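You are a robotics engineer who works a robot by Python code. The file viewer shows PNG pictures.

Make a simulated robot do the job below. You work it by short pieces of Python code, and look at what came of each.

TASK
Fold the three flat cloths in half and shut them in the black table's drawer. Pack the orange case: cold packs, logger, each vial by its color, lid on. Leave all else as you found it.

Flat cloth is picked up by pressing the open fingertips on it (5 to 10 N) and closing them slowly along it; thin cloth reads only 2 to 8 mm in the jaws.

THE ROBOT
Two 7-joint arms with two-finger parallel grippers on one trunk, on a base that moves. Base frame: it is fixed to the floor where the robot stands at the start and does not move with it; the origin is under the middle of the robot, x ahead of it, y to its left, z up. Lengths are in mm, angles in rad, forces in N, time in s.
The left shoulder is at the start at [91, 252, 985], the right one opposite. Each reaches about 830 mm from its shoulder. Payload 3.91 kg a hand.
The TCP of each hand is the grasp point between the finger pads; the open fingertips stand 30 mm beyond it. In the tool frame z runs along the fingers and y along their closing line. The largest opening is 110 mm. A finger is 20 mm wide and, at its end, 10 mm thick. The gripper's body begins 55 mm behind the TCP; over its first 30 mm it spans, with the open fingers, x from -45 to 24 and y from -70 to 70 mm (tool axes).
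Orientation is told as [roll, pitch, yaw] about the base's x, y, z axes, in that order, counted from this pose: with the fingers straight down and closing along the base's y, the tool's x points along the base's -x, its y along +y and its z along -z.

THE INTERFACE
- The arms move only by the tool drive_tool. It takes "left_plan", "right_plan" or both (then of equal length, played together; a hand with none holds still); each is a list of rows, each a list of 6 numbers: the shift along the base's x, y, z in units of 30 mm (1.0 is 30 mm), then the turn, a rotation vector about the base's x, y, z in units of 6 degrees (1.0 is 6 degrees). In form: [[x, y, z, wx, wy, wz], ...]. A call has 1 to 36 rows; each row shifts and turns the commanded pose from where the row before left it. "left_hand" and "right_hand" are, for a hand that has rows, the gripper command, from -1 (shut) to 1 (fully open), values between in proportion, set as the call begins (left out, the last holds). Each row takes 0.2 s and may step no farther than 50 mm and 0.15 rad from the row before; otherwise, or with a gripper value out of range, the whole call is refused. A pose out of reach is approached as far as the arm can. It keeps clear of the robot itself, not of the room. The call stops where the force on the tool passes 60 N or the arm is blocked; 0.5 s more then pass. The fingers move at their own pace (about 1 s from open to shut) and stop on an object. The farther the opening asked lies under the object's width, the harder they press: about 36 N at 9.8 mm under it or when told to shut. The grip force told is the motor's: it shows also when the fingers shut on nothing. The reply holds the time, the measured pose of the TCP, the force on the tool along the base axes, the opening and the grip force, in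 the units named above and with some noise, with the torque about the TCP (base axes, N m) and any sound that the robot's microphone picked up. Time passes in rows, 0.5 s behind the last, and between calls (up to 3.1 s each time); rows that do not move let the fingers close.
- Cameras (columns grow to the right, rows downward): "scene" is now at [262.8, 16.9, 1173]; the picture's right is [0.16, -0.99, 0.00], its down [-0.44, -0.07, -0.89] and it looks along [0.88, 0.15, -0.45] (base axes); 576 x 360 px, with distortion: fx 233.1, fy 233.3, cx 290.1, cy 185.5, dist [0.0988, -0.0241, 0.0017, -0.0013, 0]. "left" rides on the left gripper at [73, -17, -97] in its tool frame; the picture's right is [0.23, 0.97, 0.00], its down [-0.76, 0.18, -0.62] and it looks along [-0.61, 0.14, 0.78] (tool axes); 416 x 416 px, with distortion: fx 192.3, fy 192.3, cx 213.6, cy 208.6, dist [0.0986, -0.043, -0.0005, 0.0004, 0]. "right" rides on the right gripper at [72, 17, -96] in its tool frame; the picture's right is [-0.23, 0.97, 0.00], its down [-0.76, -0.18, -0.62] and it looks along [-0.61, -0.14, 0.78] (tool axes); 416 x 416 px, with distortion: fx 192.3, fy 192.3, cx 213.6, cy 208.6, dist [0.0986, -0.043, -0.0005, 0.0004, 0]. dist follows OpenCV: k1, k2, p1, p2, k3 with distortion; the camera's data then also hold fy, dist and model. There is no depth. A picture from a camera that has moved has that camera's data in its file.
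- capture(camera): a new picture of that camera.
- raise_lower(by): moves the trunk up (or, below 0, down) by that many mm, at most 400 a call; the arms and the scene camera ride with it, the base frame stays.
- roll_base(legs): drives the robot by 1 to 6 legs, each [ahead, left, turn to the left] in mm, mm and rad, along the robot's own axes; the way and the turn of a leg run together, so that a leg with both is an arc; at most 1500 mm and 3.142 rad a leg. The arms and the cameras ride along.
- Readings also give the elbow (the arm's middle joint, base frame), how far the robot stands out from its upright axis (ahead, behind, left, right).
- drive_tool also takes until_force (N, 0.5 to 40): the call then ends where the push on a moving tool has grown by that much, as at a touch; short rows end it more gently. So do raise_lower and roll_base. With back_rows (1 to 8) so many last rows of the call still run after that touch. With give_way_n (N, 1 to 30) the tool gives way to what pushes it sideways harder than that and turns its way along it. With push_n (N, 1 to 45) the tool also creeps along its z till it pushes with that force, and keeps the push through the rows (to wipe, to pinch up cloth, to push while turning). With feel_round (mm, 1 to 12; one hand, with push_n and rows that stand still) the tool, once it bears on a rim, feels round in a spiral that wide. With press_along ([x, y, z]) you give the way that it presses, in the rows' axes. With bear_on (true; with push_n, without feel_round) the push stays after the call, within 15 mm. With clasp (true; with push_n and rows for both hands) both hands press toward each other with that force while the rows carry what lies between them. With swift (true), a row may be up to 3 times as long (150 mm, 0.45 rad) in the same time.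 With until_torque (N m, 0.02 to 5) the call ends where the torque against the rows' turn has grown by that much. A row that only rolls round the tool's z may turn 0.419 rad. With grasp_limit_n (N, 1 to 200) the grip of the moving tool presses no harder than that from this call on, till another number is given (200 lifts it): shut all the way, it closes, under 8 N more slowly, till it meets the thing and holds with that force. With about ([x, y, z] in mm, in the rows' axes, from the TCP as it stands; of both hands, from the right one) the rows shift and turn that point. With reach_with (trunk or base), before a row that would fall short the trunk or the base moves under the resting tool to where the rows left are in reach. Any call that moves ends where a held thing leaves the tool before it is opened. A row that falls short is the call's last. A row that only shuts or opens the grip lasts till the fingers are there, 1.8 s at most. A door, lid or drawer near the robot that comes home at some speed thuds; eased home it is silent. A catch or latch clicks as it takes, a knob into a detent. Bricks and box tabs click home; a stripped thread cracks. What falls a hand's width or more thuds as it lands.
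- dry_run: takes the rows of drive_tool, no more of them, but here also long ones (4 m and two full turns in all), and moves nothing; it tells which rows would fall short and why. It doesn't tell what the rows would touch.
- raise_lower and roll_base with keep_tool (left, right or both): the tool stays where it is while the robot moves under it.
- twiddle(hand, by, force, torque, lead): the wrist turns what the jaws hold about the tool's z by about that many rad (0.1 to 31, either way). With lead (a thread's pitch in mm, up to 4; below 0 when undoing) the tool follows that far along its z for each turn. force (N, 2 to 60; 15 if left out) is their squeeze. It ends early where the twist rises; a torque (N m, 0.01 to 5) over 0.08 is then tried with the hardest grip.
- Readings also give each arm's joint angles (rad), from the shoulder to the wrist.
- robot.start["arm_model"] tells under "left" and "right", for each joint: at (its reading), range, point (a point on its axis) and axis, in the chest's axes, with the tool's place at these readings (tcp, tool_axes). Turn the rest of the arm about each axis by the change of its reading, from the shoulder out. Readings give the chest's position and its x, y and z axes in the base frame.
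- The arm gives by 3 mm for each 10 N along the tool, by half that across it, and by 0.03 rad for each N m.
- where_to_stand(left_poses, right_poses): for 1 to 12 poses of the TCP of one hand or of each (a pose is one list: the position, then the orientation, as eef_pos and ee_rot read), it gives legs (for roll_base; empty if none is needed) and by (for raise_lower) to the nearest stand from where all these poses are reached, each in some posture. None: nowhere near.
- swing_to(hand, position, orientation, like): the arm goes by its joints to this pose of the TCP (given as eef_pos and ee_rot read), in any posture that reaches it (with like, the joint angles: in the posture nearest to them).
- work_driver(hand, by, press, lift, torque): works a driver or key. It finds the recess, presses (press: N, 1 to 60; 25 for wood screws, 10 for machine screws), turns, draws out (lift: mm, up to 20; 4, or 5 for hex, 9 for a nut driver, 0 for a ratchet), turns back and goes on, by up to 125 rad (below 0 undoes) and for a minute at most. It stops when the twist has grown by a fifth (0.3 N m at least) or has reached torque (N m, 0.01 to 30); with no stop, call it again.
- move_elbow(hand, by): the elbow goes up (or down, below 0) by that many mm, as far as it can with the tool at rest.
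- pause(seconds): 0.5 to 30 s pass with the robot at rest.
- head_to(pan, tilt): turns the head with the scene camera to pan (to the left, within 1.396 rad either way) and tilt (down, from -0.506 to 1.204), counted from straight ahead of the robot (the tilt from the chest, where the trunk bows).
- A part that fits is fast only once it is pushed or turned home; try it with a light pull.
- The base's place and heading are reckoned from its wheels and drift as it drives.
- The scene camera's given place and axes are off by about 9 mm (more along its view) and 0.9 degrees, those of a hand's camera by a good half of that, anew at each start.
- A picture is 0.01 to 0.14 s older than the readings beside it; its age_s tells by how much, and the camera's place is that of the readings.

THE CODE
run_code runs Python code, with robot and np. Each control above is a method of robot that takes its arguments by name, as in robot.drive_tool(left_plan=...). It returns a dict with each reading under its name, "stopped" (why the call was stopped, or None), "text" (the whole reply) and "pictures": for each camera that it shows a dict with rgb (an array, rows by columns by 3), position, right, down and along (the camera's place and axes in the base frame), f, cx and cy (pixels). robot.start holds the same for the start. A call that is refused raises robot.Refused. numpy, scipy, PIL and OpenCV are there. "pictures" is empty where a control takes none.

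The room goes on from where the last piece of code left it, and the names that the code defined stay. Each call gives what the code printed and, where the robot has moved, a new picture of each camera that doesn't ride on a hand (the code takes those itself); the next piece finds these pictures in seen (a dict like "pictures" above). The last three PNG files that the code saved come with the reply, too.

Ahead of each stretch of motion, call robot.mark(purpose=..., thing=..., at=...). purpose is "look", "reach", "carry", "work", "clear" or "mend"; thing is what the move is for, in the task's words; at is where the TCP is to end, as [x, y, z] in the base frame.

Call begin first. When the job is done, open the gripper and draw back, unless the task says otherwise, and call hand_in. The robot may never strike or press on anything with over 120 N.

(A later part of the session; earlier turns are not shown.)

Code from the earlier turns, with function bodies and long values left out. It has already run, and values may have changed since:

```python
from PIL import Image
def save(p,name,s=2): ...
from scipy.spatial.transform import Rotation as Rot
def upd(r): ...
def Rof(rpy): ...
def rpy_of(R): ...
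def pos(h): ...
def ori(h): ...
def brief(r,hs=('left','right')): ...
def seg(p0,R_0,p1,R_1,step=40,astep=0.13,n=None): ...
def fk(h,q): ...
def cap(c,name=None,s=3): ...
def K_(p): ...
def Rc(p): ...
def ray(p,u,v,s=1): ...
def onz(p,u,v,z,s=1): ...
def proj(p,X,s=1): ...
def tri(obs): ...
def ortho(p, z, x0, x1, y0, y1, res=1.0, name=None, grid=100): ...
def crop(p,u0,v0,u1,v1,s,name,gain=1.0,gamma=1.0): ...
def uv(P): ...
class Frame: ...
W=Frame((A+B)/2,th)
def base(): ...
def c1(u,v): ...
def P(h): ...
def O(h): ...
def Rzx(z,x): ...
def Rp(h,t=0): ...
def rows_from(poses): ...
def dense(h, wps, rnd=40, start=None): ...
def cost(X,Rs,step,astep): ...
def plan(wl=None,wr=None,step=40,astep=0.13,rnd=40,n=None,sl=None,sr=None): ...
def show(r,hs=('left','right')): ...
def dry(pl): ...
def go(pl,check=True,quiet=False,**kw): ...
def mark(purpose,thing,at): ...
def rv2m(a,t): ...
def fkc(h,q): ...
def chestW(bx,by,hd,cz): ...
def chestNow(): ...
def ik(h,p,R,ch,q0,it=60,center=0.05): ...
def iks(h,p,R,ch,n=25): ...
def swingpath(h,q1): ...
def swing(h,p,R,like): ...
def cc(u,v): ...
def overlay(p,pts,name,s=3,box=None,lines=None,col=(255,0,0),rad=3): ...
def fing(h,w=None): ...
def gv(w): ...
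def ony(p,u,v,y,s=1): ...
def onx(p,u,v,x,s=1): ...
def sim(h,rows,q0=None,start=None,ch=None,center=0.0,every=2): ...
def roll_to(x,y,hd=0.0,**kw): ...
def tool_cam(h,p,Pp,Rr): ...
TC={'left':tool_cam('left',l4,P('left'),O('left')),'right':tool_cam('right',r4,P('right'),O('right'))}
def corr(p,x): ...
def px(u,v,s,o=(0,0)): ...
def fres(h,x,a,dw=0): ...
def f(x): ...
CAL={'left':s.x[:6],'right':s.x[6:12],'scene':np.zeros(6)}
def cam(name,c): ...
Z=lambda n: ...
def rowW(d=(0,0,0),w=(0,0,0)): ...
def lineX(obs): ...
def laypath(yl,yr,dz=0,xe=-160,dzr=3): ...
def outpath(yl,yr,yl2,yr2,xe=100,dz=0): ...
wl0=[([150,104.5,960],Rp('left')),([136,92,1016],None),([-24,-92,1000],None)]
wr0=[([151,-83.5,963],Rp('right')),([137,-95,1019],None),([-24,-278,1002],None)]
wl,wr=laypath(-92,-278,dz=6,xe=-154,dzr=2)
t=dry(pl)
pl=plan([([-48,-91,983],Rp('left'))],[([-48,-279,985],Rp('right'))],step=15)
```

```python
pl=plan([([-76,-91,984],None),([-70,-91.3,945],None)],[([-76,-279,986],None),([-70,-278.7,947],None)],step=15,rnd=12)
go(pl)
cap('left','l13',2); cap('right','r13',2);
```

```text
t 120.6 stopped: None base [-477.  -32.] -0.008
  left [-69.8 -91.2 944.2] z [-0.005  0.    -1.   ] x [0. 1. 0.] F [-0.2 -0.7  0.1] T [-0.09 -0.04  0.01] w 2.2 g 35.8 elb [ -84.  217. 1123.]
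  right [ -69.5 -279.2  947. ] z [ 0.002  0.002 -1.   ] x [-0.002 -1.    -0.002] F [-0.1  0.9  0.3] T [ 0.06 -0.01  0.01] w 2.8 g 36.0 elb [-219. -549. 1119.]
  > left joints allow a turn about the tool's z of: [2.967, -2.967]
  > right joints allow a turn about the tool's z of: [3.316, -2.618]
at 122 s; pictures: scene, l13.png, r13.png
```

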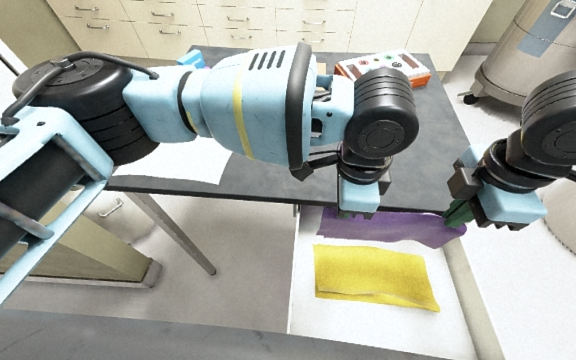

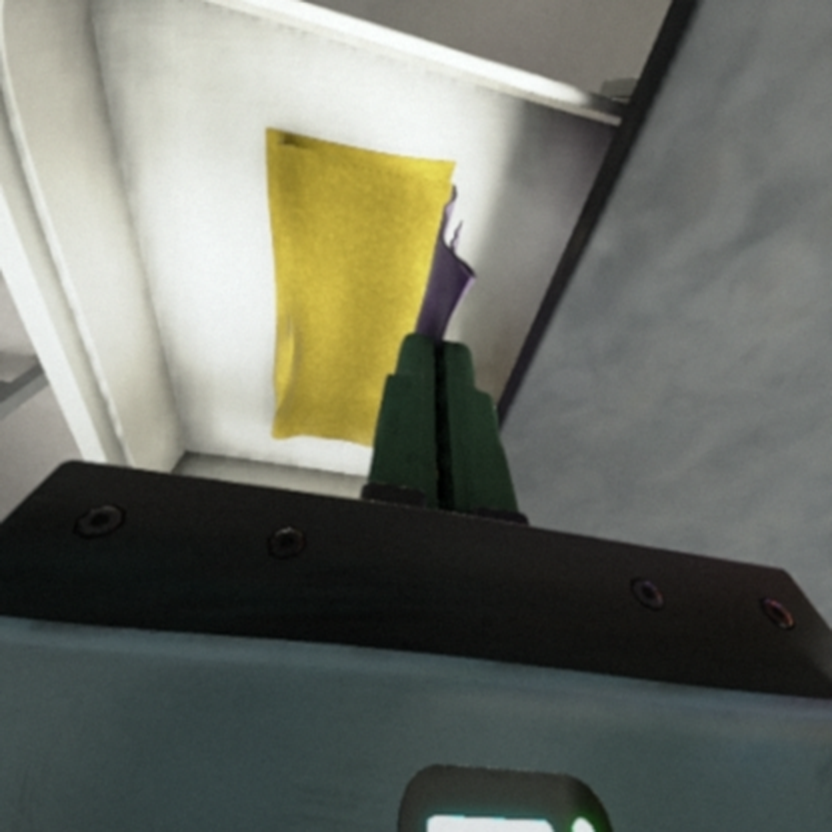

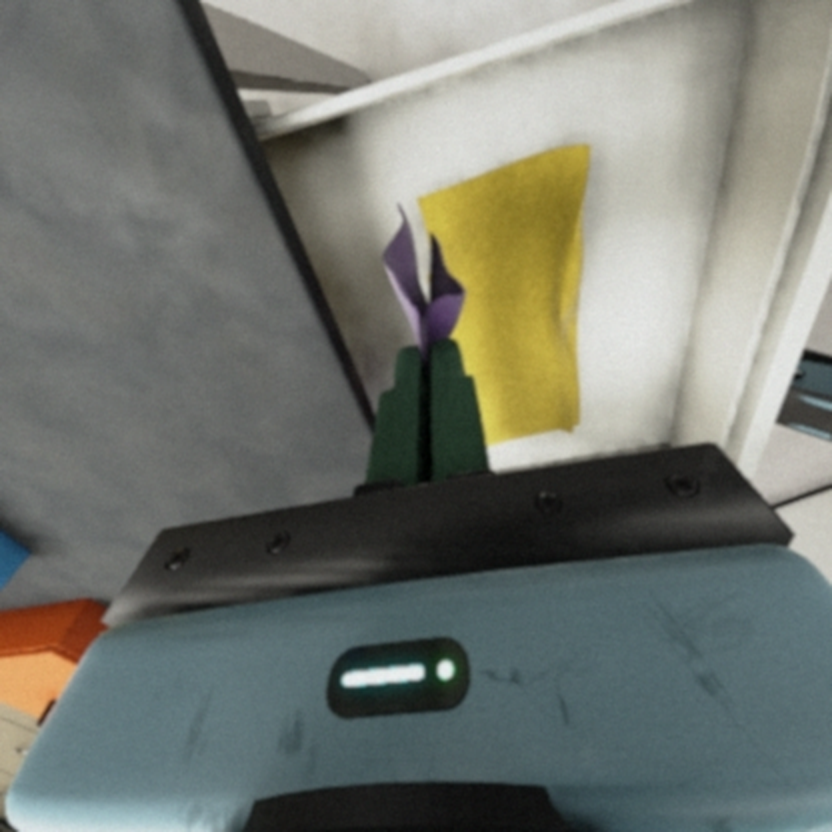

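```python
def lay2(yl,yr,F,dzr=2):
    return [[(np.array([x,y,z+o])-30*Rp(h,t)[:,2],Rp(h,t)) for x,z,t in F] for h,y,o in(('left',yl,0),('right',yr,dzr))]
wl,wr=lay2(-91.5,-278.5,[(-28,872,0),(-26,852,2),(-62,834,6),(-112,797,12),(-156,754,16)])
pl=plan(wl,wr,step=15,rnd=15); t=dry(pl); print(len(pl['left_plan']),t)
if 'every row' in t:
    mark('carry','purple cloth',wr[-1][0])
    go(pl,check=False)
    cap('left','l14',2); cap('right','r14',2); cap('scene','sF14');
```

```text
17 every row is in reach
t 126.6 stopped: None base [-477.  -32.] -0.008
  left [-164.   -91.5  783.4] z [ 0.279  0.001 -0.96 ] x [-0.002  1.     0.   ] F [ 0.2 -0.5 -0.6] T [0.03 0.02 0.  ] w 2.0 g 35.9 elb [-102.  186. 1036.]
  right [-164.1 -277.7  785. ] z [ 0.268  0.005 -0.963] x [ 0.    -1.    -0.005] F [ 0.2  0.  -0.1] T [0.03 0.05 0.02] w 2.8 g 36.0 elb [-276. -571. 1048.]
  > left joints allow a turn about the tool's z of: [2.443, -3.491]
  > right joints allow a turn about the tool's z of: [4.538, -3.316]
at 127 s; pictures: scene, l14.png, r14.png, sF14.png
```

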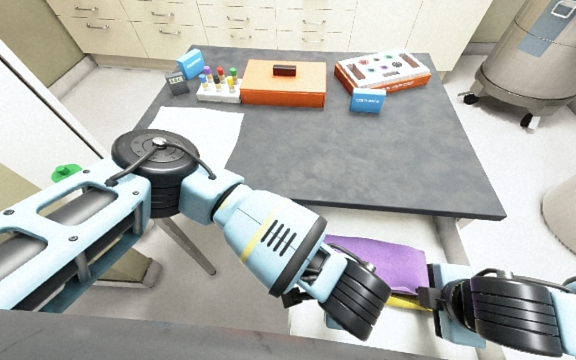

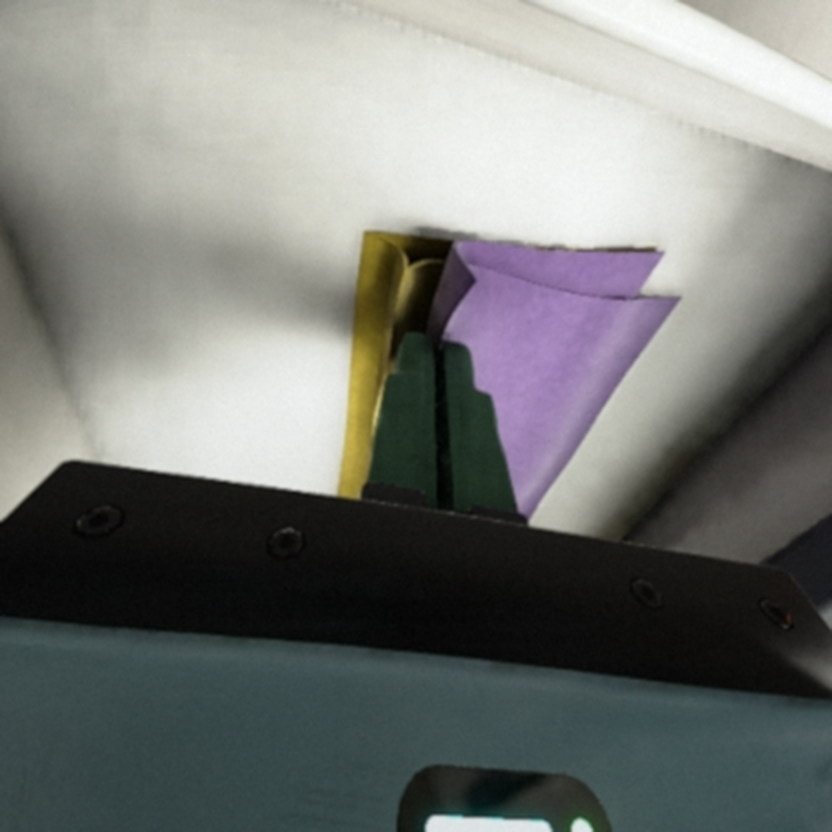

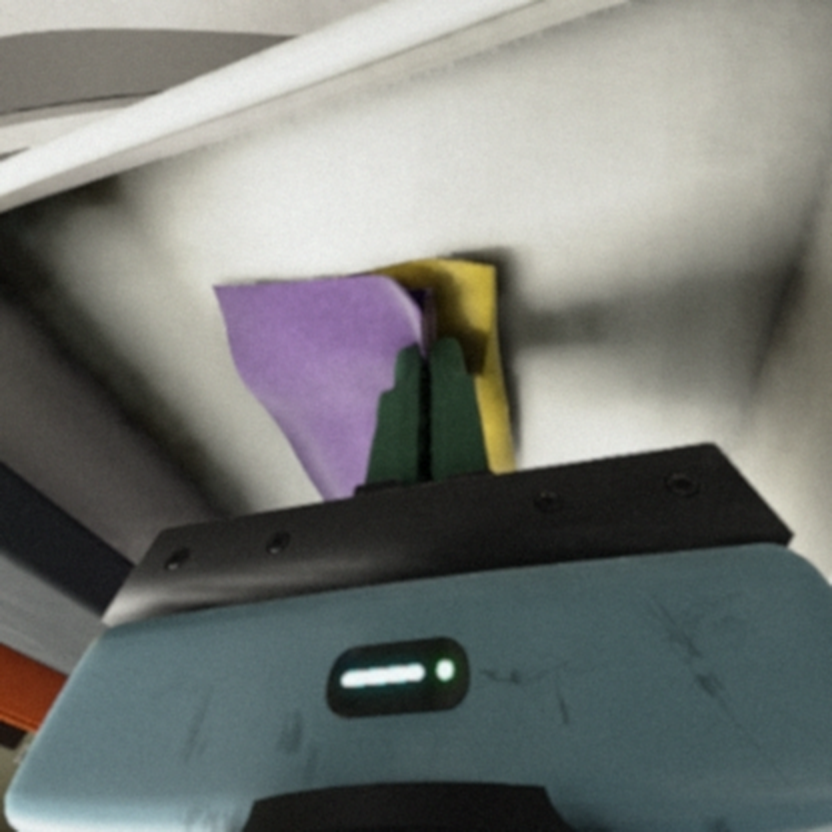

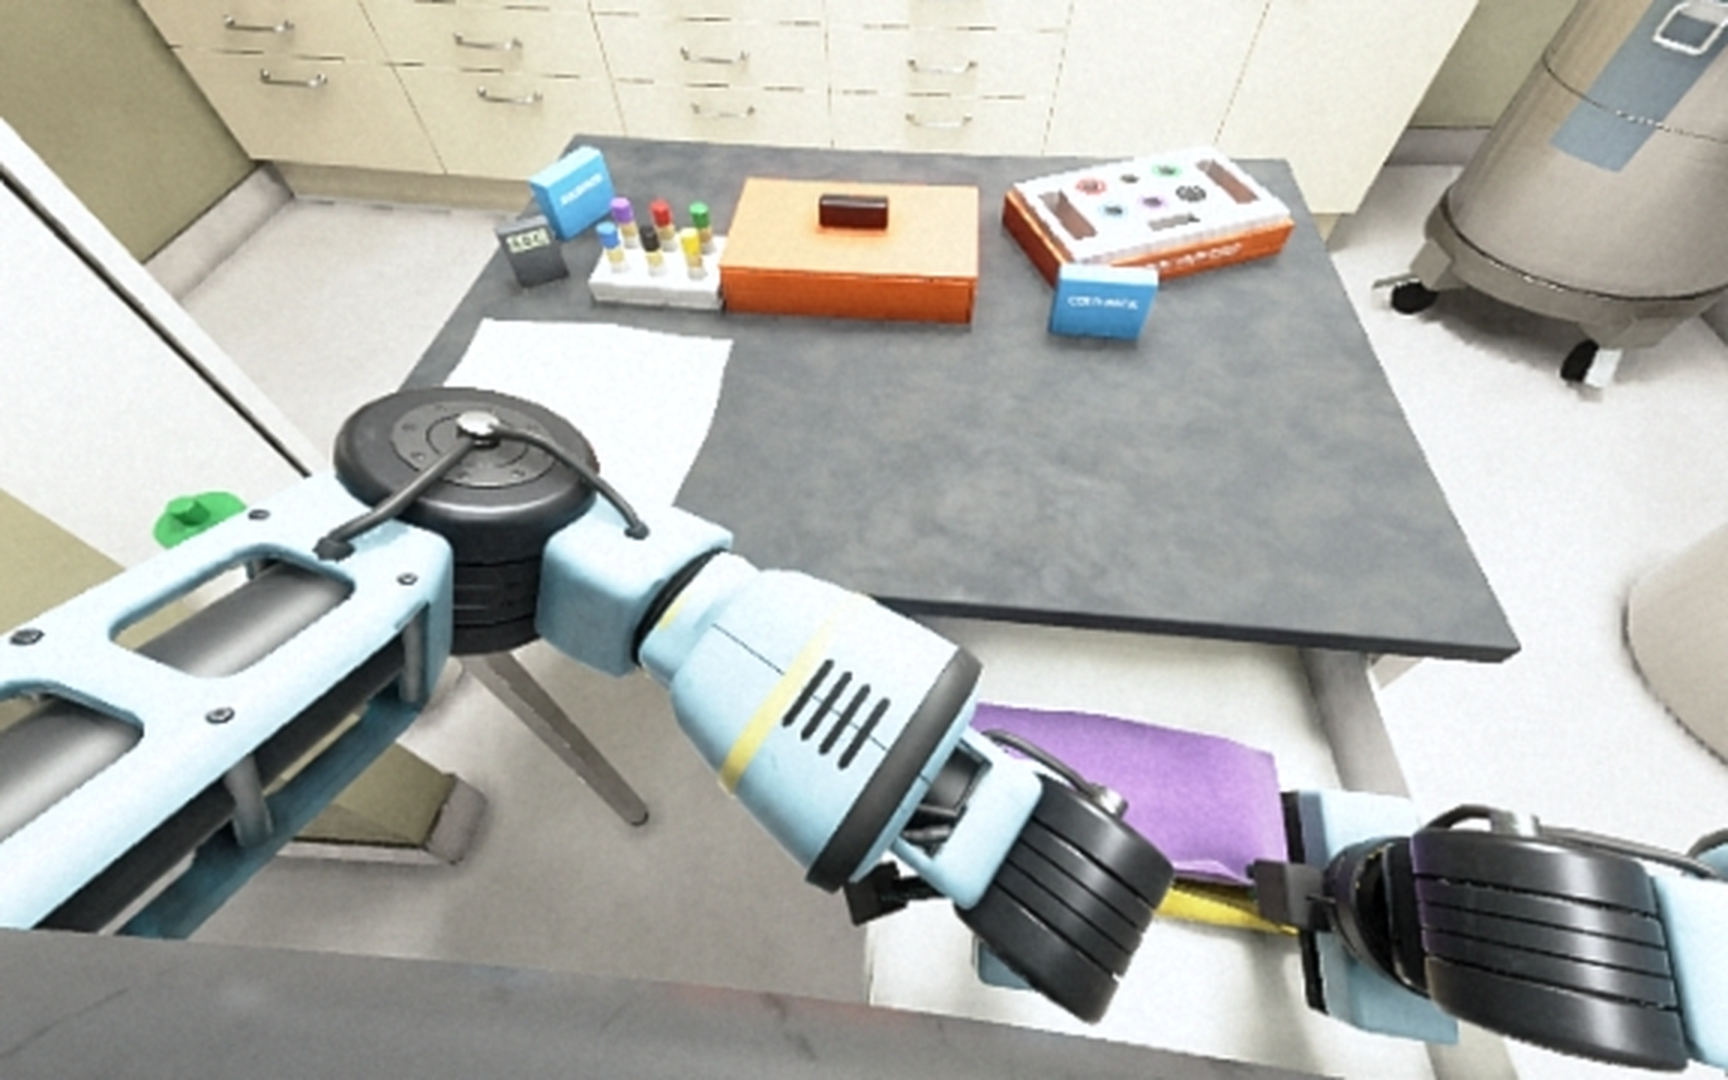

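```python
mark('clear','purple cloth',P('right'))
go({'left_plan':[rowW([-4,0,-3])],'right_plan':[rowW([-4,0,-3])]},check=False,quiet=True)
go({'left_plan':Z(1),'right_plan':Z(1)},check=False,left_hand=gv(56),right_hand=gv(56))
cap('left','l15',2); cap('right','r15',2);
c=ortho(cam('l15','left'),737,-240,0,-220,0,0.35,None,50); d=ortho(cam('r15','right'),739,-240,0,-380,-160,0.35,None,50)
Image.fromarray(np.hstack([c,d])).save('o2.png')
```

```text
t 128.0 stopped: None base [-477.  -32.] -0.008
  left [-168.4  -91.3  780.7] z [ 0.277  0.001 -0.961] x [-0.002  1.     0.   ] F [0.  0.1 0. ] T [-0.01  0.01 -0.01] w 56.2 g 0.0 elb [-103.  185. 1033.]
  right [-167.9 -277.9  782.4] z [ 0.275 -0.002 -0.961] x [ 0.    -1.     0.002] F [-0.  -0.1  0.1] T [ 0.02 -0.01  0.01] w 56.0 g 0.0 elb [-277. -570. 1045.]
  > left joints allow a turn about the tool's z of: [2.269, -3.491]
  > right joints allow a turn about the tool's z of: [4.538, -3.316]
at 128 s; pictures: scene, l15.png, r15.png, o2.png
```

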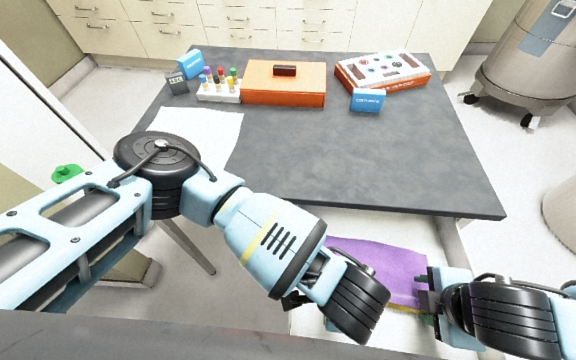

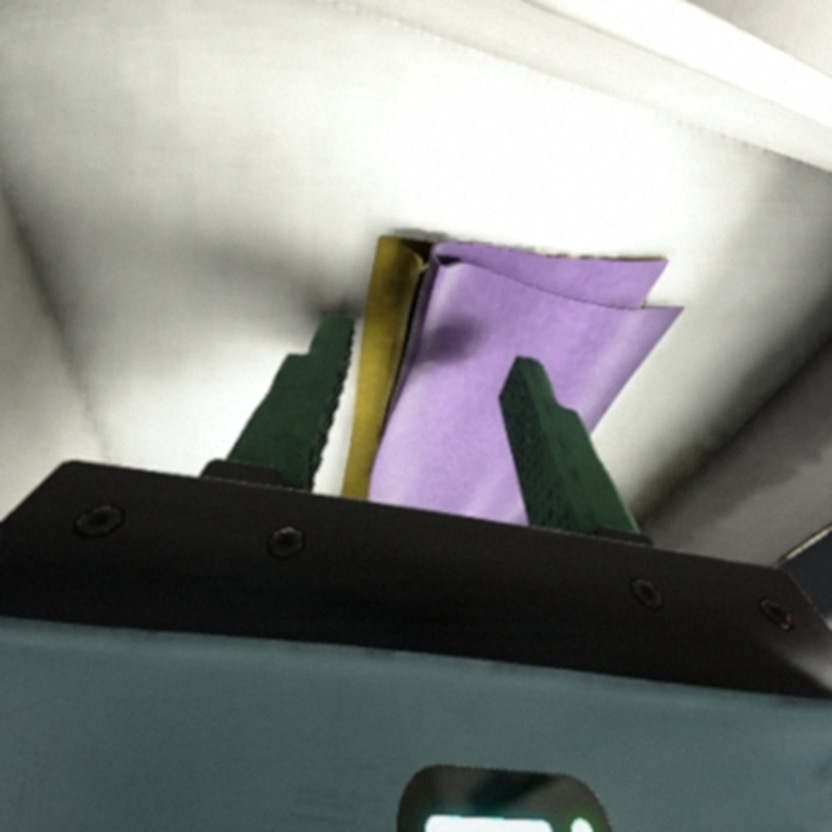

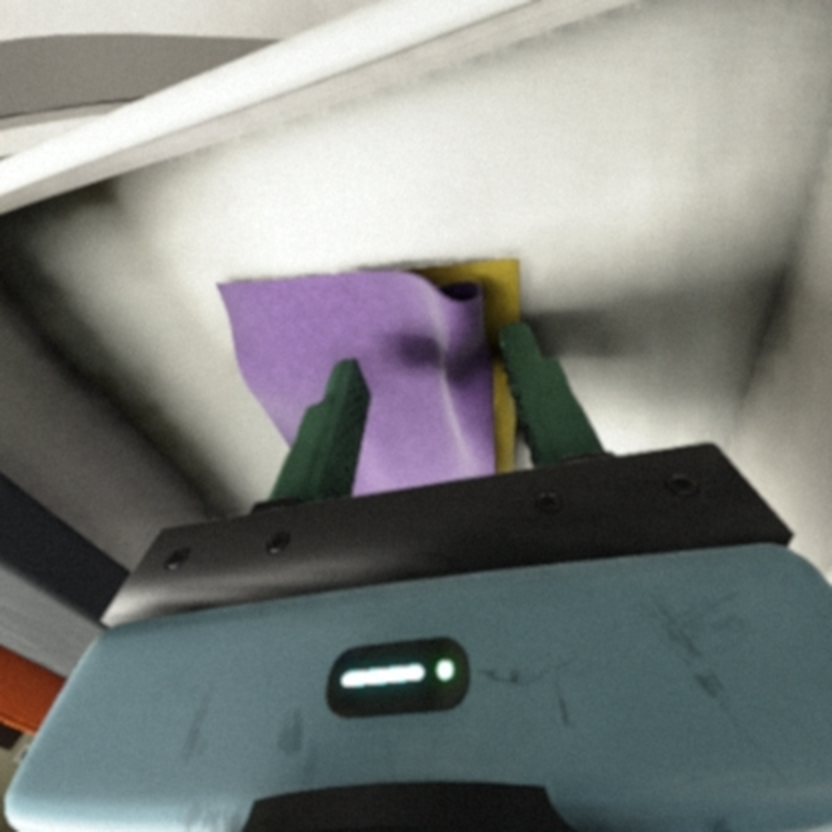

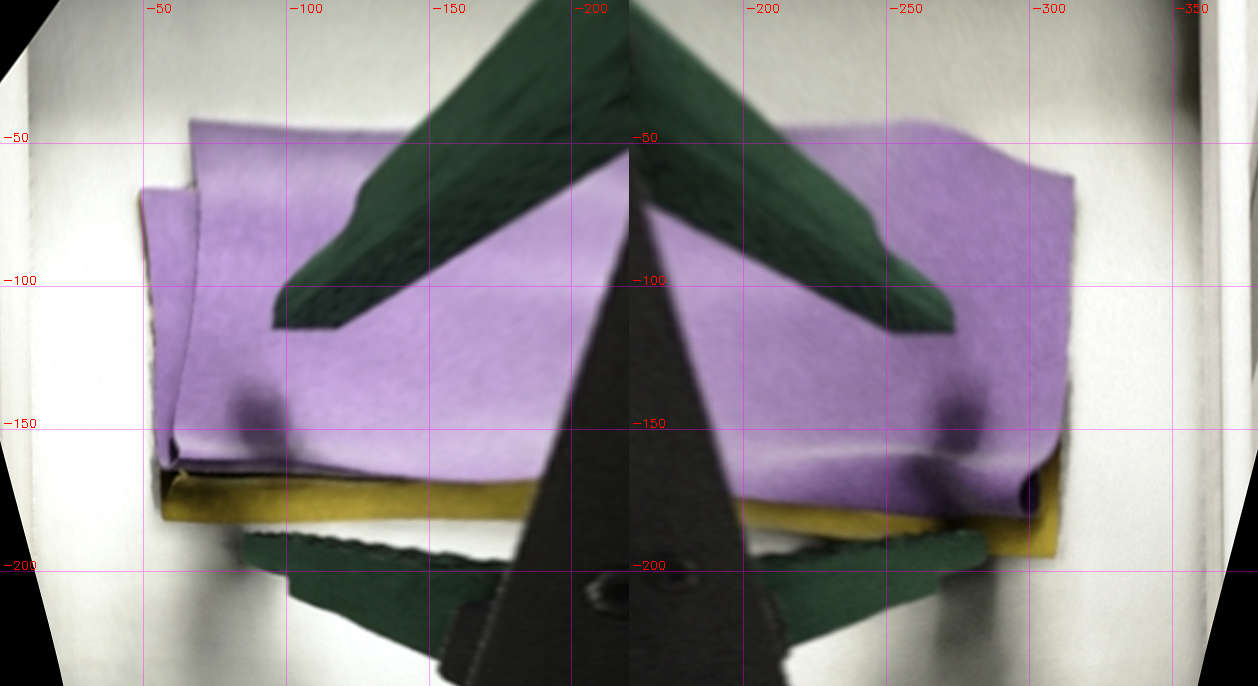

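```python
Rt=Rp('left',10)
mark('mend','purple cloth',np.array([-118,-88,740])-30*Rt[:,2])
go(plan([(np.array([-150,-90,770])-30*Rt[:,2],Rt),(np.array([-118,-88,762])-30*Rt[:,2],Rt)],step=15),check=False,quiet=True)
go(plan([(np.array([-118,-88,762])-30*Rt[:,2],Rt),(np.array([-118,-88,750])-30*Rt[:,2],Rt)],n=3),check=False,left_hand=gv(3),grasp_limit_n=200)
go({'left_plan':Z(4)},check=False,push_n=2)
cap('left','l16',2)
```

```text
t 130.2 stopped: None base [-477.  -32.] -0.008
  left [-123.8  -88.1  779.2] z [ 0.175  0.003 -0.985] x [0.003 1.    0.004] F [ 0.1 -0.  -0.1] T [0.01 0.02 0.  ] w 4.0 g 0.1 elb [-100.  206. 1037.]
  > left joints allow a turn about the tool's z of: [3.491, -3.491]
t 131.3 stopped: None base [-477.  -32.] -0.008
  left [-122.9  -88.2  776.5] z [ 0.175  0.003 -0.985] x [0.003 1.    0.004] F [0.1 0.2 0. ] T [-0.02  0.03 -0.01] w 4.0 g 0.0 elb [-101.  206. 1036.]
  > left joints allow a turn about the tool's z of: [3.491, -3.665]
at 131 s; pictures: scene, l16.png
```

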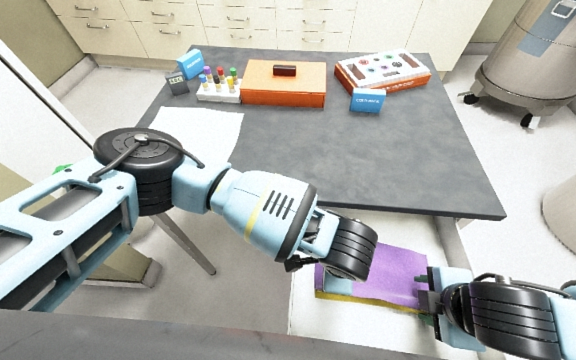

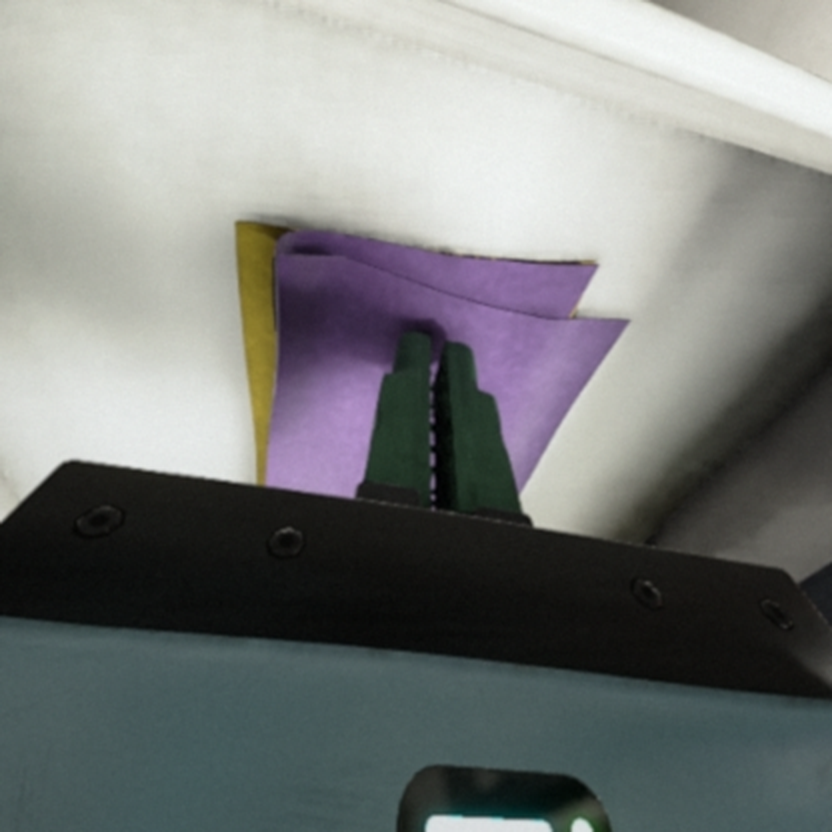

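```python
go({'left_plan':[rowW([-1,0,-2]),rowW([-2,0.5,-2]),rowW([-3,1,-0.5]),rowW([-3,1,0])]+Z(2)},check=False)
cap('left','l17',2)
c=ortho(cam('l16','left'),737,-220,-20,-220,-20,0.3,None,50); d=ortho(cam('l17','left'),737,-220,-20,-220,-20,0.3,None,50)
Image.fromarray(np.hstack([c,d])).save('o2.png')
```

```text
t 132.6 stopped: None base [-477.  -32.] -0.008
  left [-132.6  -85.1  771.9] z [ 0.175  0.003 -0.985] x [0.003 1.    0.004] F [-0.   0.3 -0.1] T [-0.03 -0.    0.  ] w 4.0 g 0.1 elb [-102.  207. 1031.]
  > left joints allow a turn about the tool's z of: [3.491, -3.665]
at 133 s; pictures: scene, l17.png, o2.png
```

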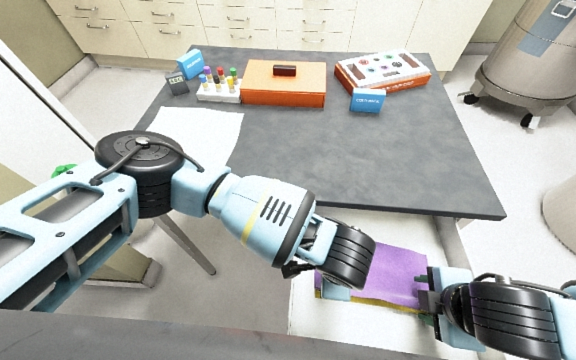

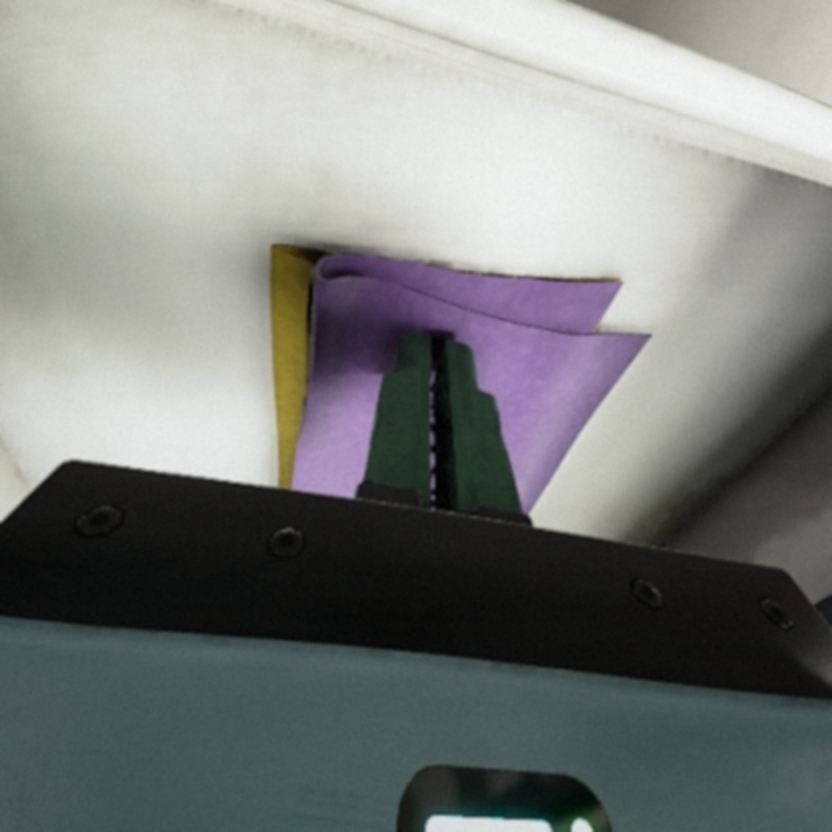

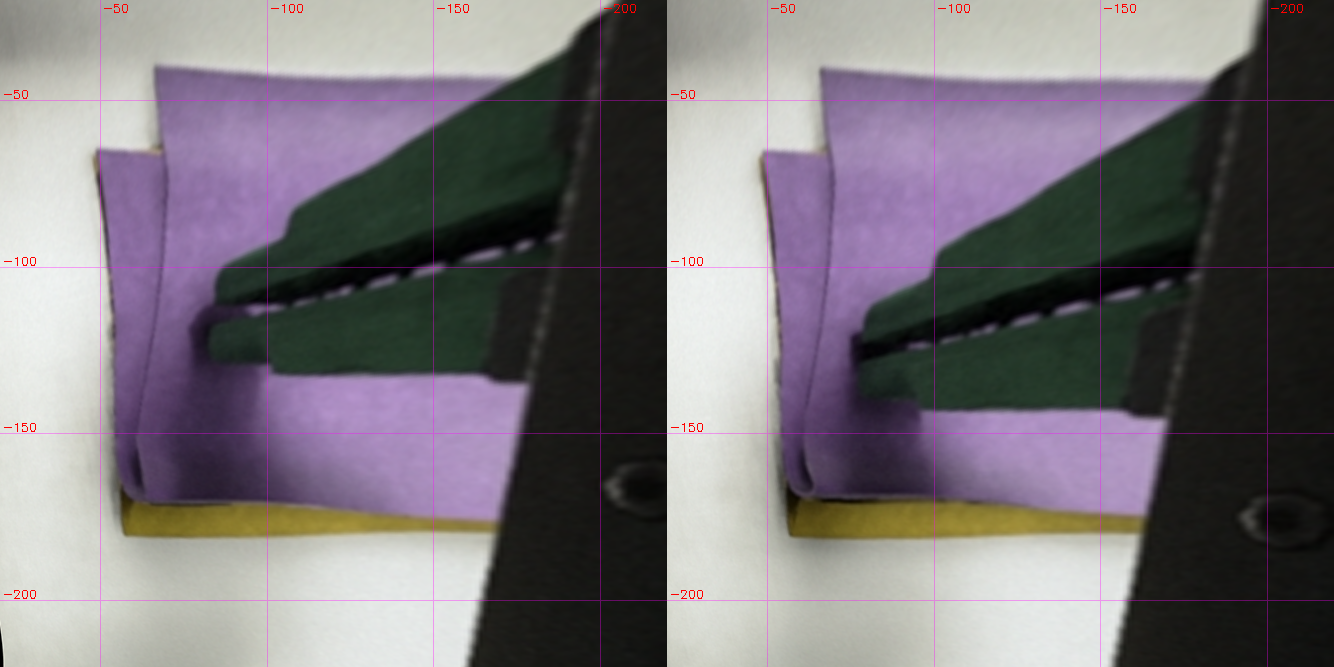

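```python
go({'left_plan':[rowW([0,0,-1.5]),rowW([-1,0,-1.5]),rowW([-3,1,0]),rowW([-3,1,0])]+Z(2)},check=False)
cap('left','l18',2)
c=ortho(cam('l17','left'),737,-220,-20,-220,-20,0.3,None,50); d=ortho(cam('l18','left'),737,-220,-20,-220,-20,0.3,None,50)
Image.fromarray(np.hstack([c,d])).save('o2.png')
```

```text
t 133.9 stopped: None base [-477.  -32.] -0.008
  left [-139.   -83.3  769.2] z [ 0.175  0.003 -0.985] x [0.003 1.    0.004] F [-0.1 -0.3  0.4] T [ 0.01 -0.02  0.  ] w 4.0 g 0.0 elb [-102.  208. 1028.]
  > left joints allow a turn about the tool's z of: [3.491, -3.665]
at 134 s; pictures: scene, l18.png, o2.png
```

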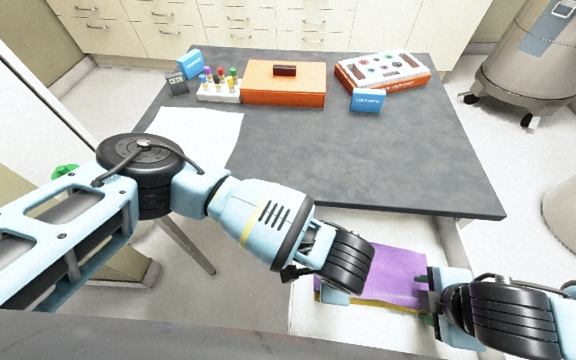

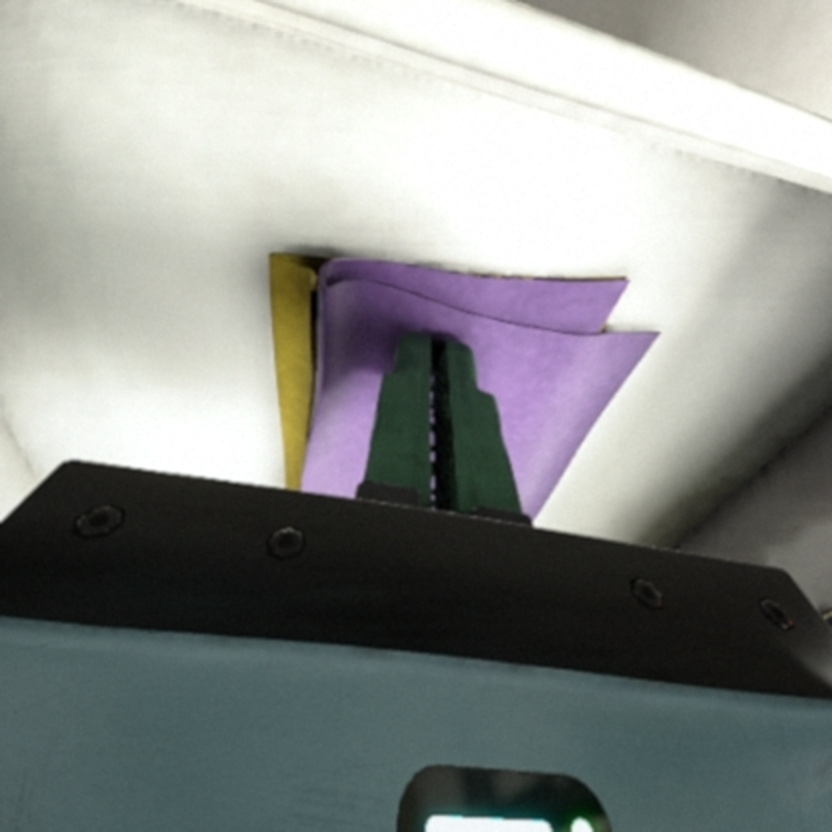

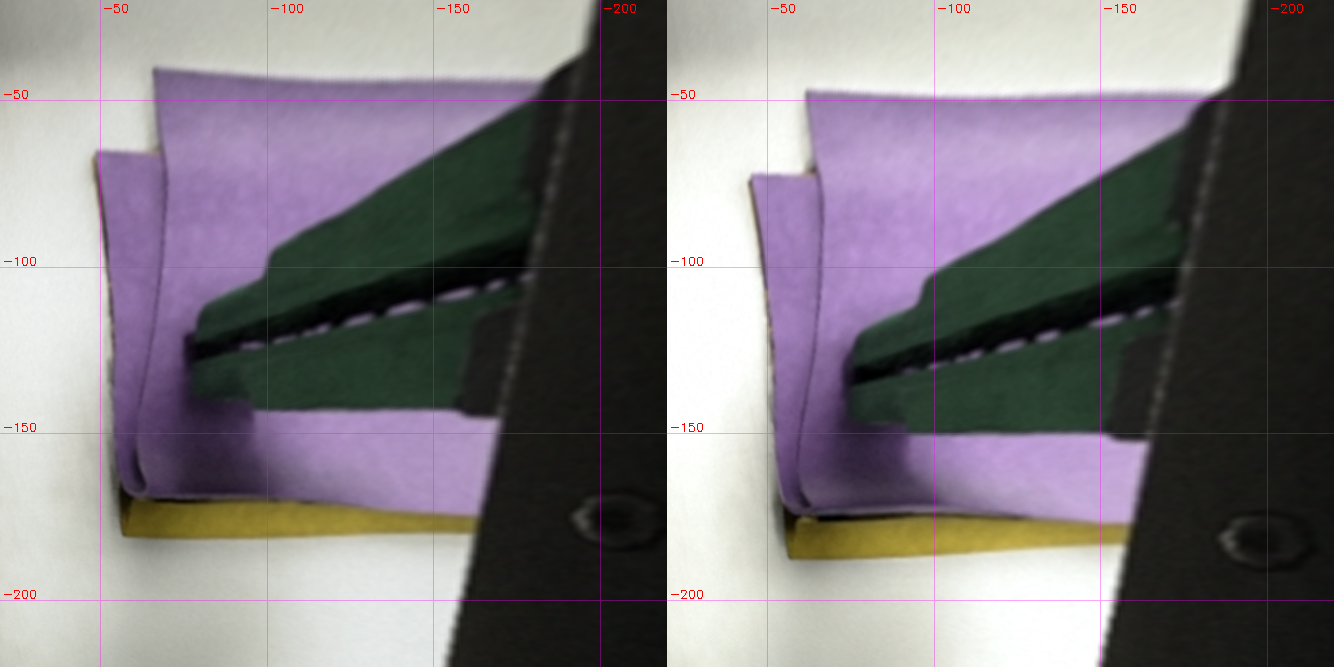

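```python
tr=corr(TC['right'],CAL['right'])
for n,u,v in [('rail',160,531),('rail',715,444),('rail top',104,622),('rail top',793,540),('blue',108,627),('blue',780,545),('blue up',5,800),('blue up',832,600)]:
    print(n,onx(tr,u,v,22,2))
l18=cam('l18','left')
print('bottom corner',onz(l18,628,279,736,2),'top corner',onz(l18,660,331,733,2),'top edge',onz(l18,590,334,738,2),onz(l18,480,315,739,2),onz(l18,400,290,741,2),onz(l18,350,280,745,2))
print('bottom edge',onz(l18,550,278,736,2),onz(l18,450,270,737,2),onz(l18,350,259,740,2))
l13=cam('l13','left'); print('table edge',onz(l13,560,290,848,2),onz(l13,620,150,848,2),onz(l13,515,405,848,2))
```

```text
rail [ 22.    -54.657 -54.947]
rail [ 22.     54.531 -55.226]
rail top [ 22.    -54.087 -73.397]
rail top [ 22.     53.849 -74.13 ]
blue [ 22.    -52.577 -74.4  ]
blue [ 22.     51.986 -74.632]
blue up [ 22.    -53.762 -97.501]
blue up [ 22.     52.757 -82.228]
bottom corner [-71.974 -45.094 736.   ] top corner [-43.187 -62.608 733.   ] top edge [-76.304 -65.431 738.   ] [-121.409  -63.665  739.   ] [-150.316  -58.849  741.   ] [-165.656  -56.924  745.   ]
bottom edge [-100.325  -48.98   736.   ] [-135.157  -51.627  737.   ] [-165.906  -52.88   740.   ]
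table edge [ -9.302 -75.816 848.   ] [-11.462 -20.833 848.   ] [  -4.372 -146.003  848.   ]
at 134 s; pictures: none, as the robot has not moved
```

```python
Rq=Rot.from_euler('z',np.radians(22)).as_matrix()@Rp('left',-2.5)
mark('mend','purple cloth',np.array([-114,-61.5,738])-30*Rq[:,2])
go({'left_plan':[rowW([0,0,9]),rowW([0,0,9])]},check=False,quiet=True)
go(plan([(np.array([-114,-61.5,756])-30*Rq[:,2],Rq),(np.array([-114,-61.5,746])-30*Rq[:,2],Rq)],step=10,astep=0.1,rnd=4),left_hand=gv(48))
l19=W.cam(corr(cap('left','l19',2),CAL['left']))
ortho(l19,740,-220,-20,-220,-20,0.25,'o2',50);
```

```text
t 136.3 stopped: None base [-477.  -32.] -0.008
  left [-111.9  -60.9  776.3] z [-0.044 -0.016 -0.999] x [-0.376  0.926  0.002] F [0.  0.  0.5] T [0.02 0.   0.  ] w 47.6 g 0.0 elb [-108.  246. 1019.]
  > left joints allow a turn about the tool's z of: [3.491, -2.967]
at 136 s; pictures: scene, l19.png, o2.png
```

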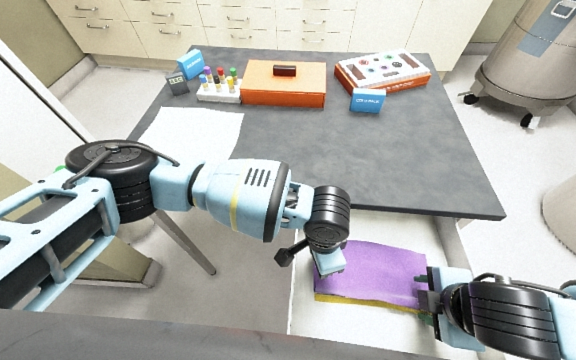

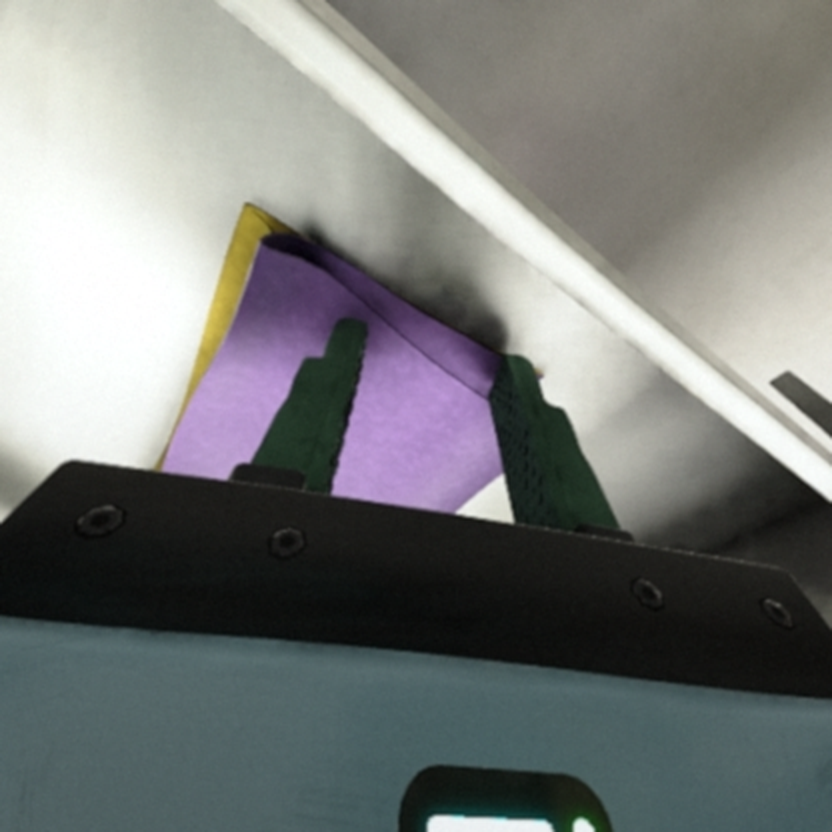

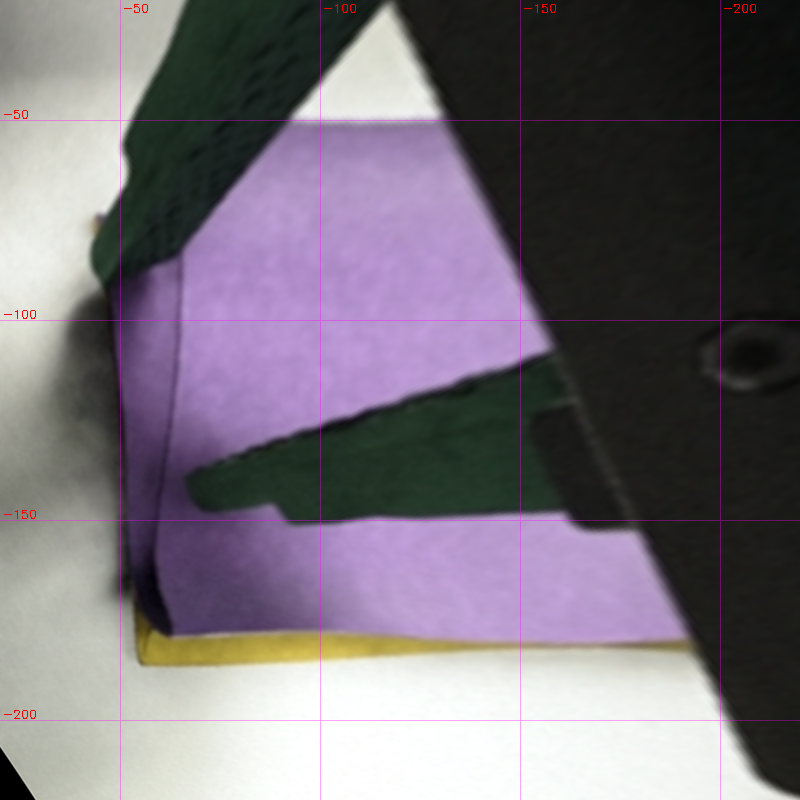

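```python
go({'left_plan':[rowW([-1,0.5,-4]),rowW([0,0,-4])]+Z(5)},check=False,push_n=3)
cap('left','l20',2)
```

```text
t 137.9 stopped: None base [-477.  -32.] -0.008
  left [-114.   -61.3  766.4] z [-0.042 -0.015 -0.999] x [-0.374  0.927  0.002] F [-0.7  0.5  3.5] T [ 0.04 -0.11  0.01] w 47.6 g 0.1 elb [-110.  245. 1013.]
  > left joints allow a turn about the tool's z of: [3.491, -2.967]
at 138 s; pictures: scene, l20.png
```

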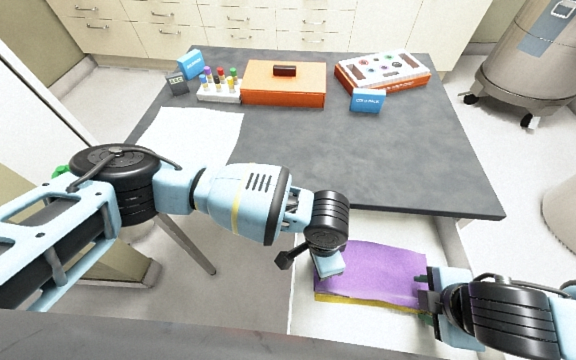

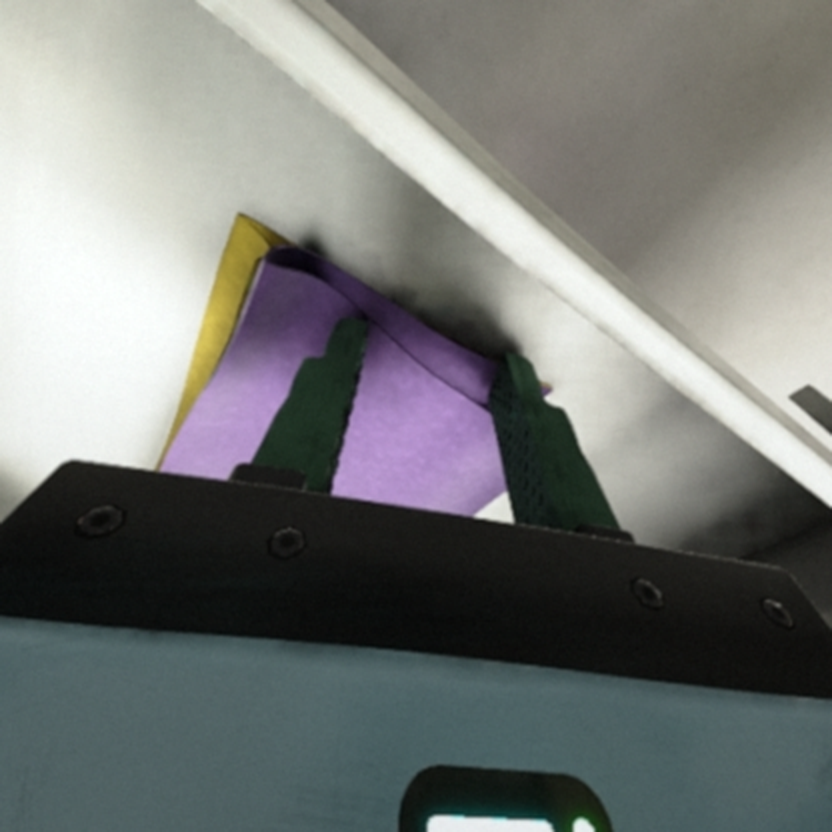

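```python
go({'left_plan':Z(2)},check=False,left_hand=gv(60))
cap('left','l21',2)
c=ortho(cam('l20','left'),737,-220,-20,-220,-20,0.3,None,50); d=ortho(cam('l21','left'),737,-220,-20,-220,-20,0.3,None,50)
Image.fromarray(np.hstack([c,d])).save('o2.png')
```

```text
t 138.7 stopped: None base [-477.  -32.] -0.008
  left [-114.4  -60.6  766.4] z [-0.04  -0.018 -0.999] x [-0.374  0.928 -0.002] F [-1.  -0.2  3.5] T [ 0.01 -0.13  0.  ] w 59.6 g 0.1 elb [-110.  246. 1014.]
  > left joints allow a turn about the tool's z of: [3.491, -2.967]
at 139 s; pictures: scene, l21.png, o2.png
```

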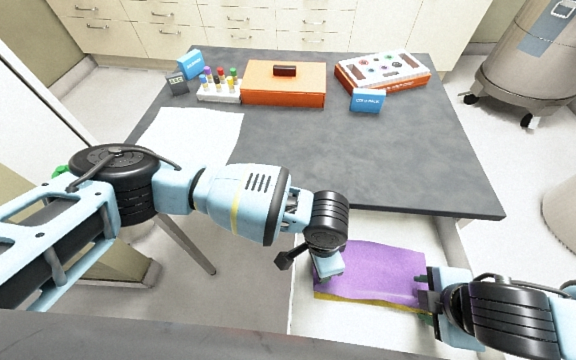

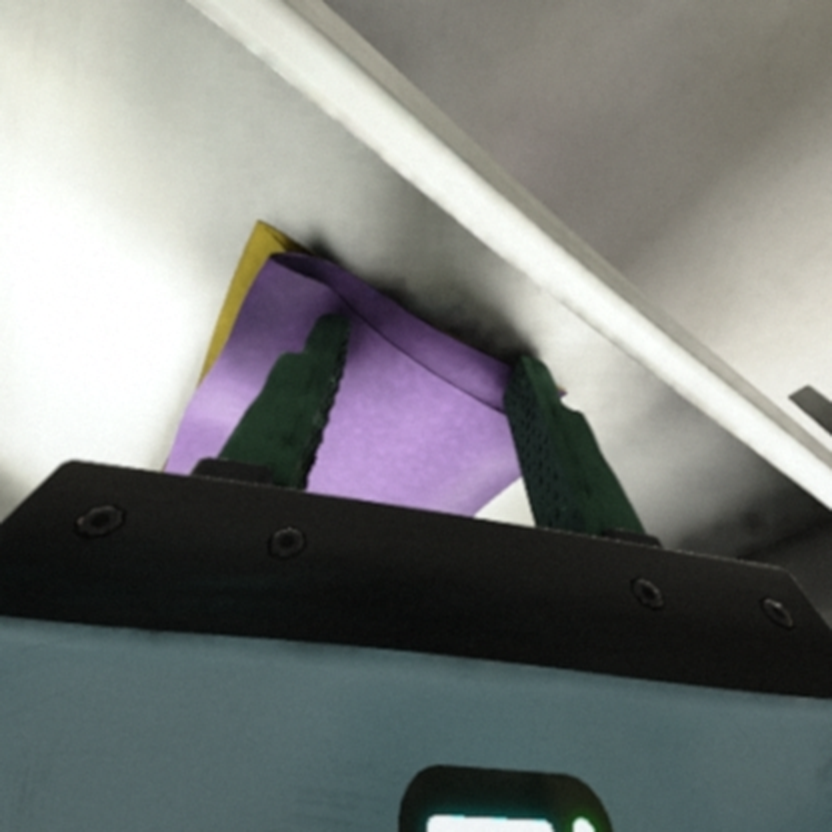

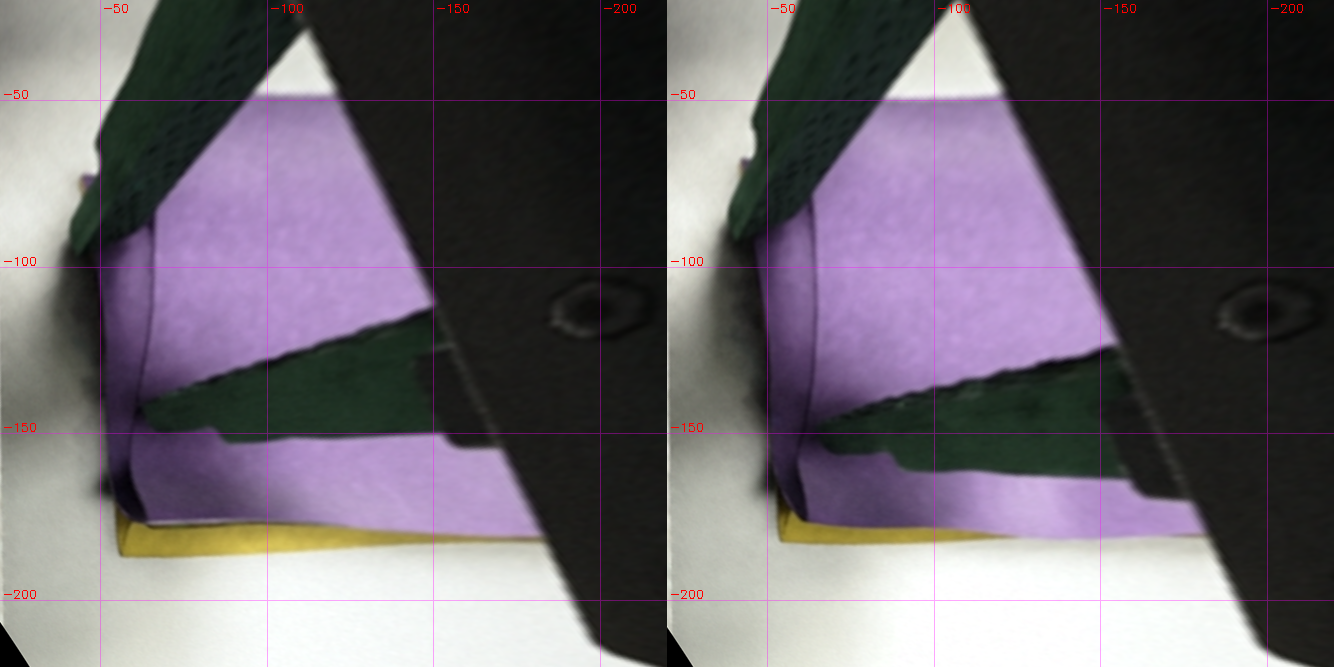

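```python
ax=-O('left')[:,0]*0.012
go({'left_plan':[rowW([0,0,-0.5],ax)]+Z(2)},check=False)
go({'left_plan':Z(2)},check=False,left_hand=gv(76))
cap('left','l22',2)
c=ortho(cam('l21','left'),737,-220,-20,-220,-20,0.3,None,50); d=ortho(cam('l22','left'),737,-220,-20,-220,-20,0.3,None,50)
Image.fromarray(np.hstack([c,d])).save('o2.png')
```

```text
t 139.4 stopped: None base [-477.  -32.] -0.008
  left [-114.3  -60.8  766.2] z [-0.031 -0.017 -0.999] x [-0.373  0.928 -0.004] F [-1.   0.5  3. ] T [-0.03 -0.06  0.  ] w 59.6 g 0.0 elb [-110.  246. 1014.]
  > left joints allow a turn about the tool's z of: [3.491, -2.967]
t 140.2 stopped: None base [-477.  -32.] -0.008
  left [-114.6  -61.1  766.3] z [-0.032 -0.009 -0.999] x [-0.372  0.928  0.003] F [-0.8  0.   3.2] T [-0.08 -0.05  0.  ] w 76.2 g 0.1 elb [-109.  243. 1014.]
  > left joints allow a turn about the tool's z of: [3.491, -2.967]
at 140 s; pictures: scene, l22.png, o2.png
```

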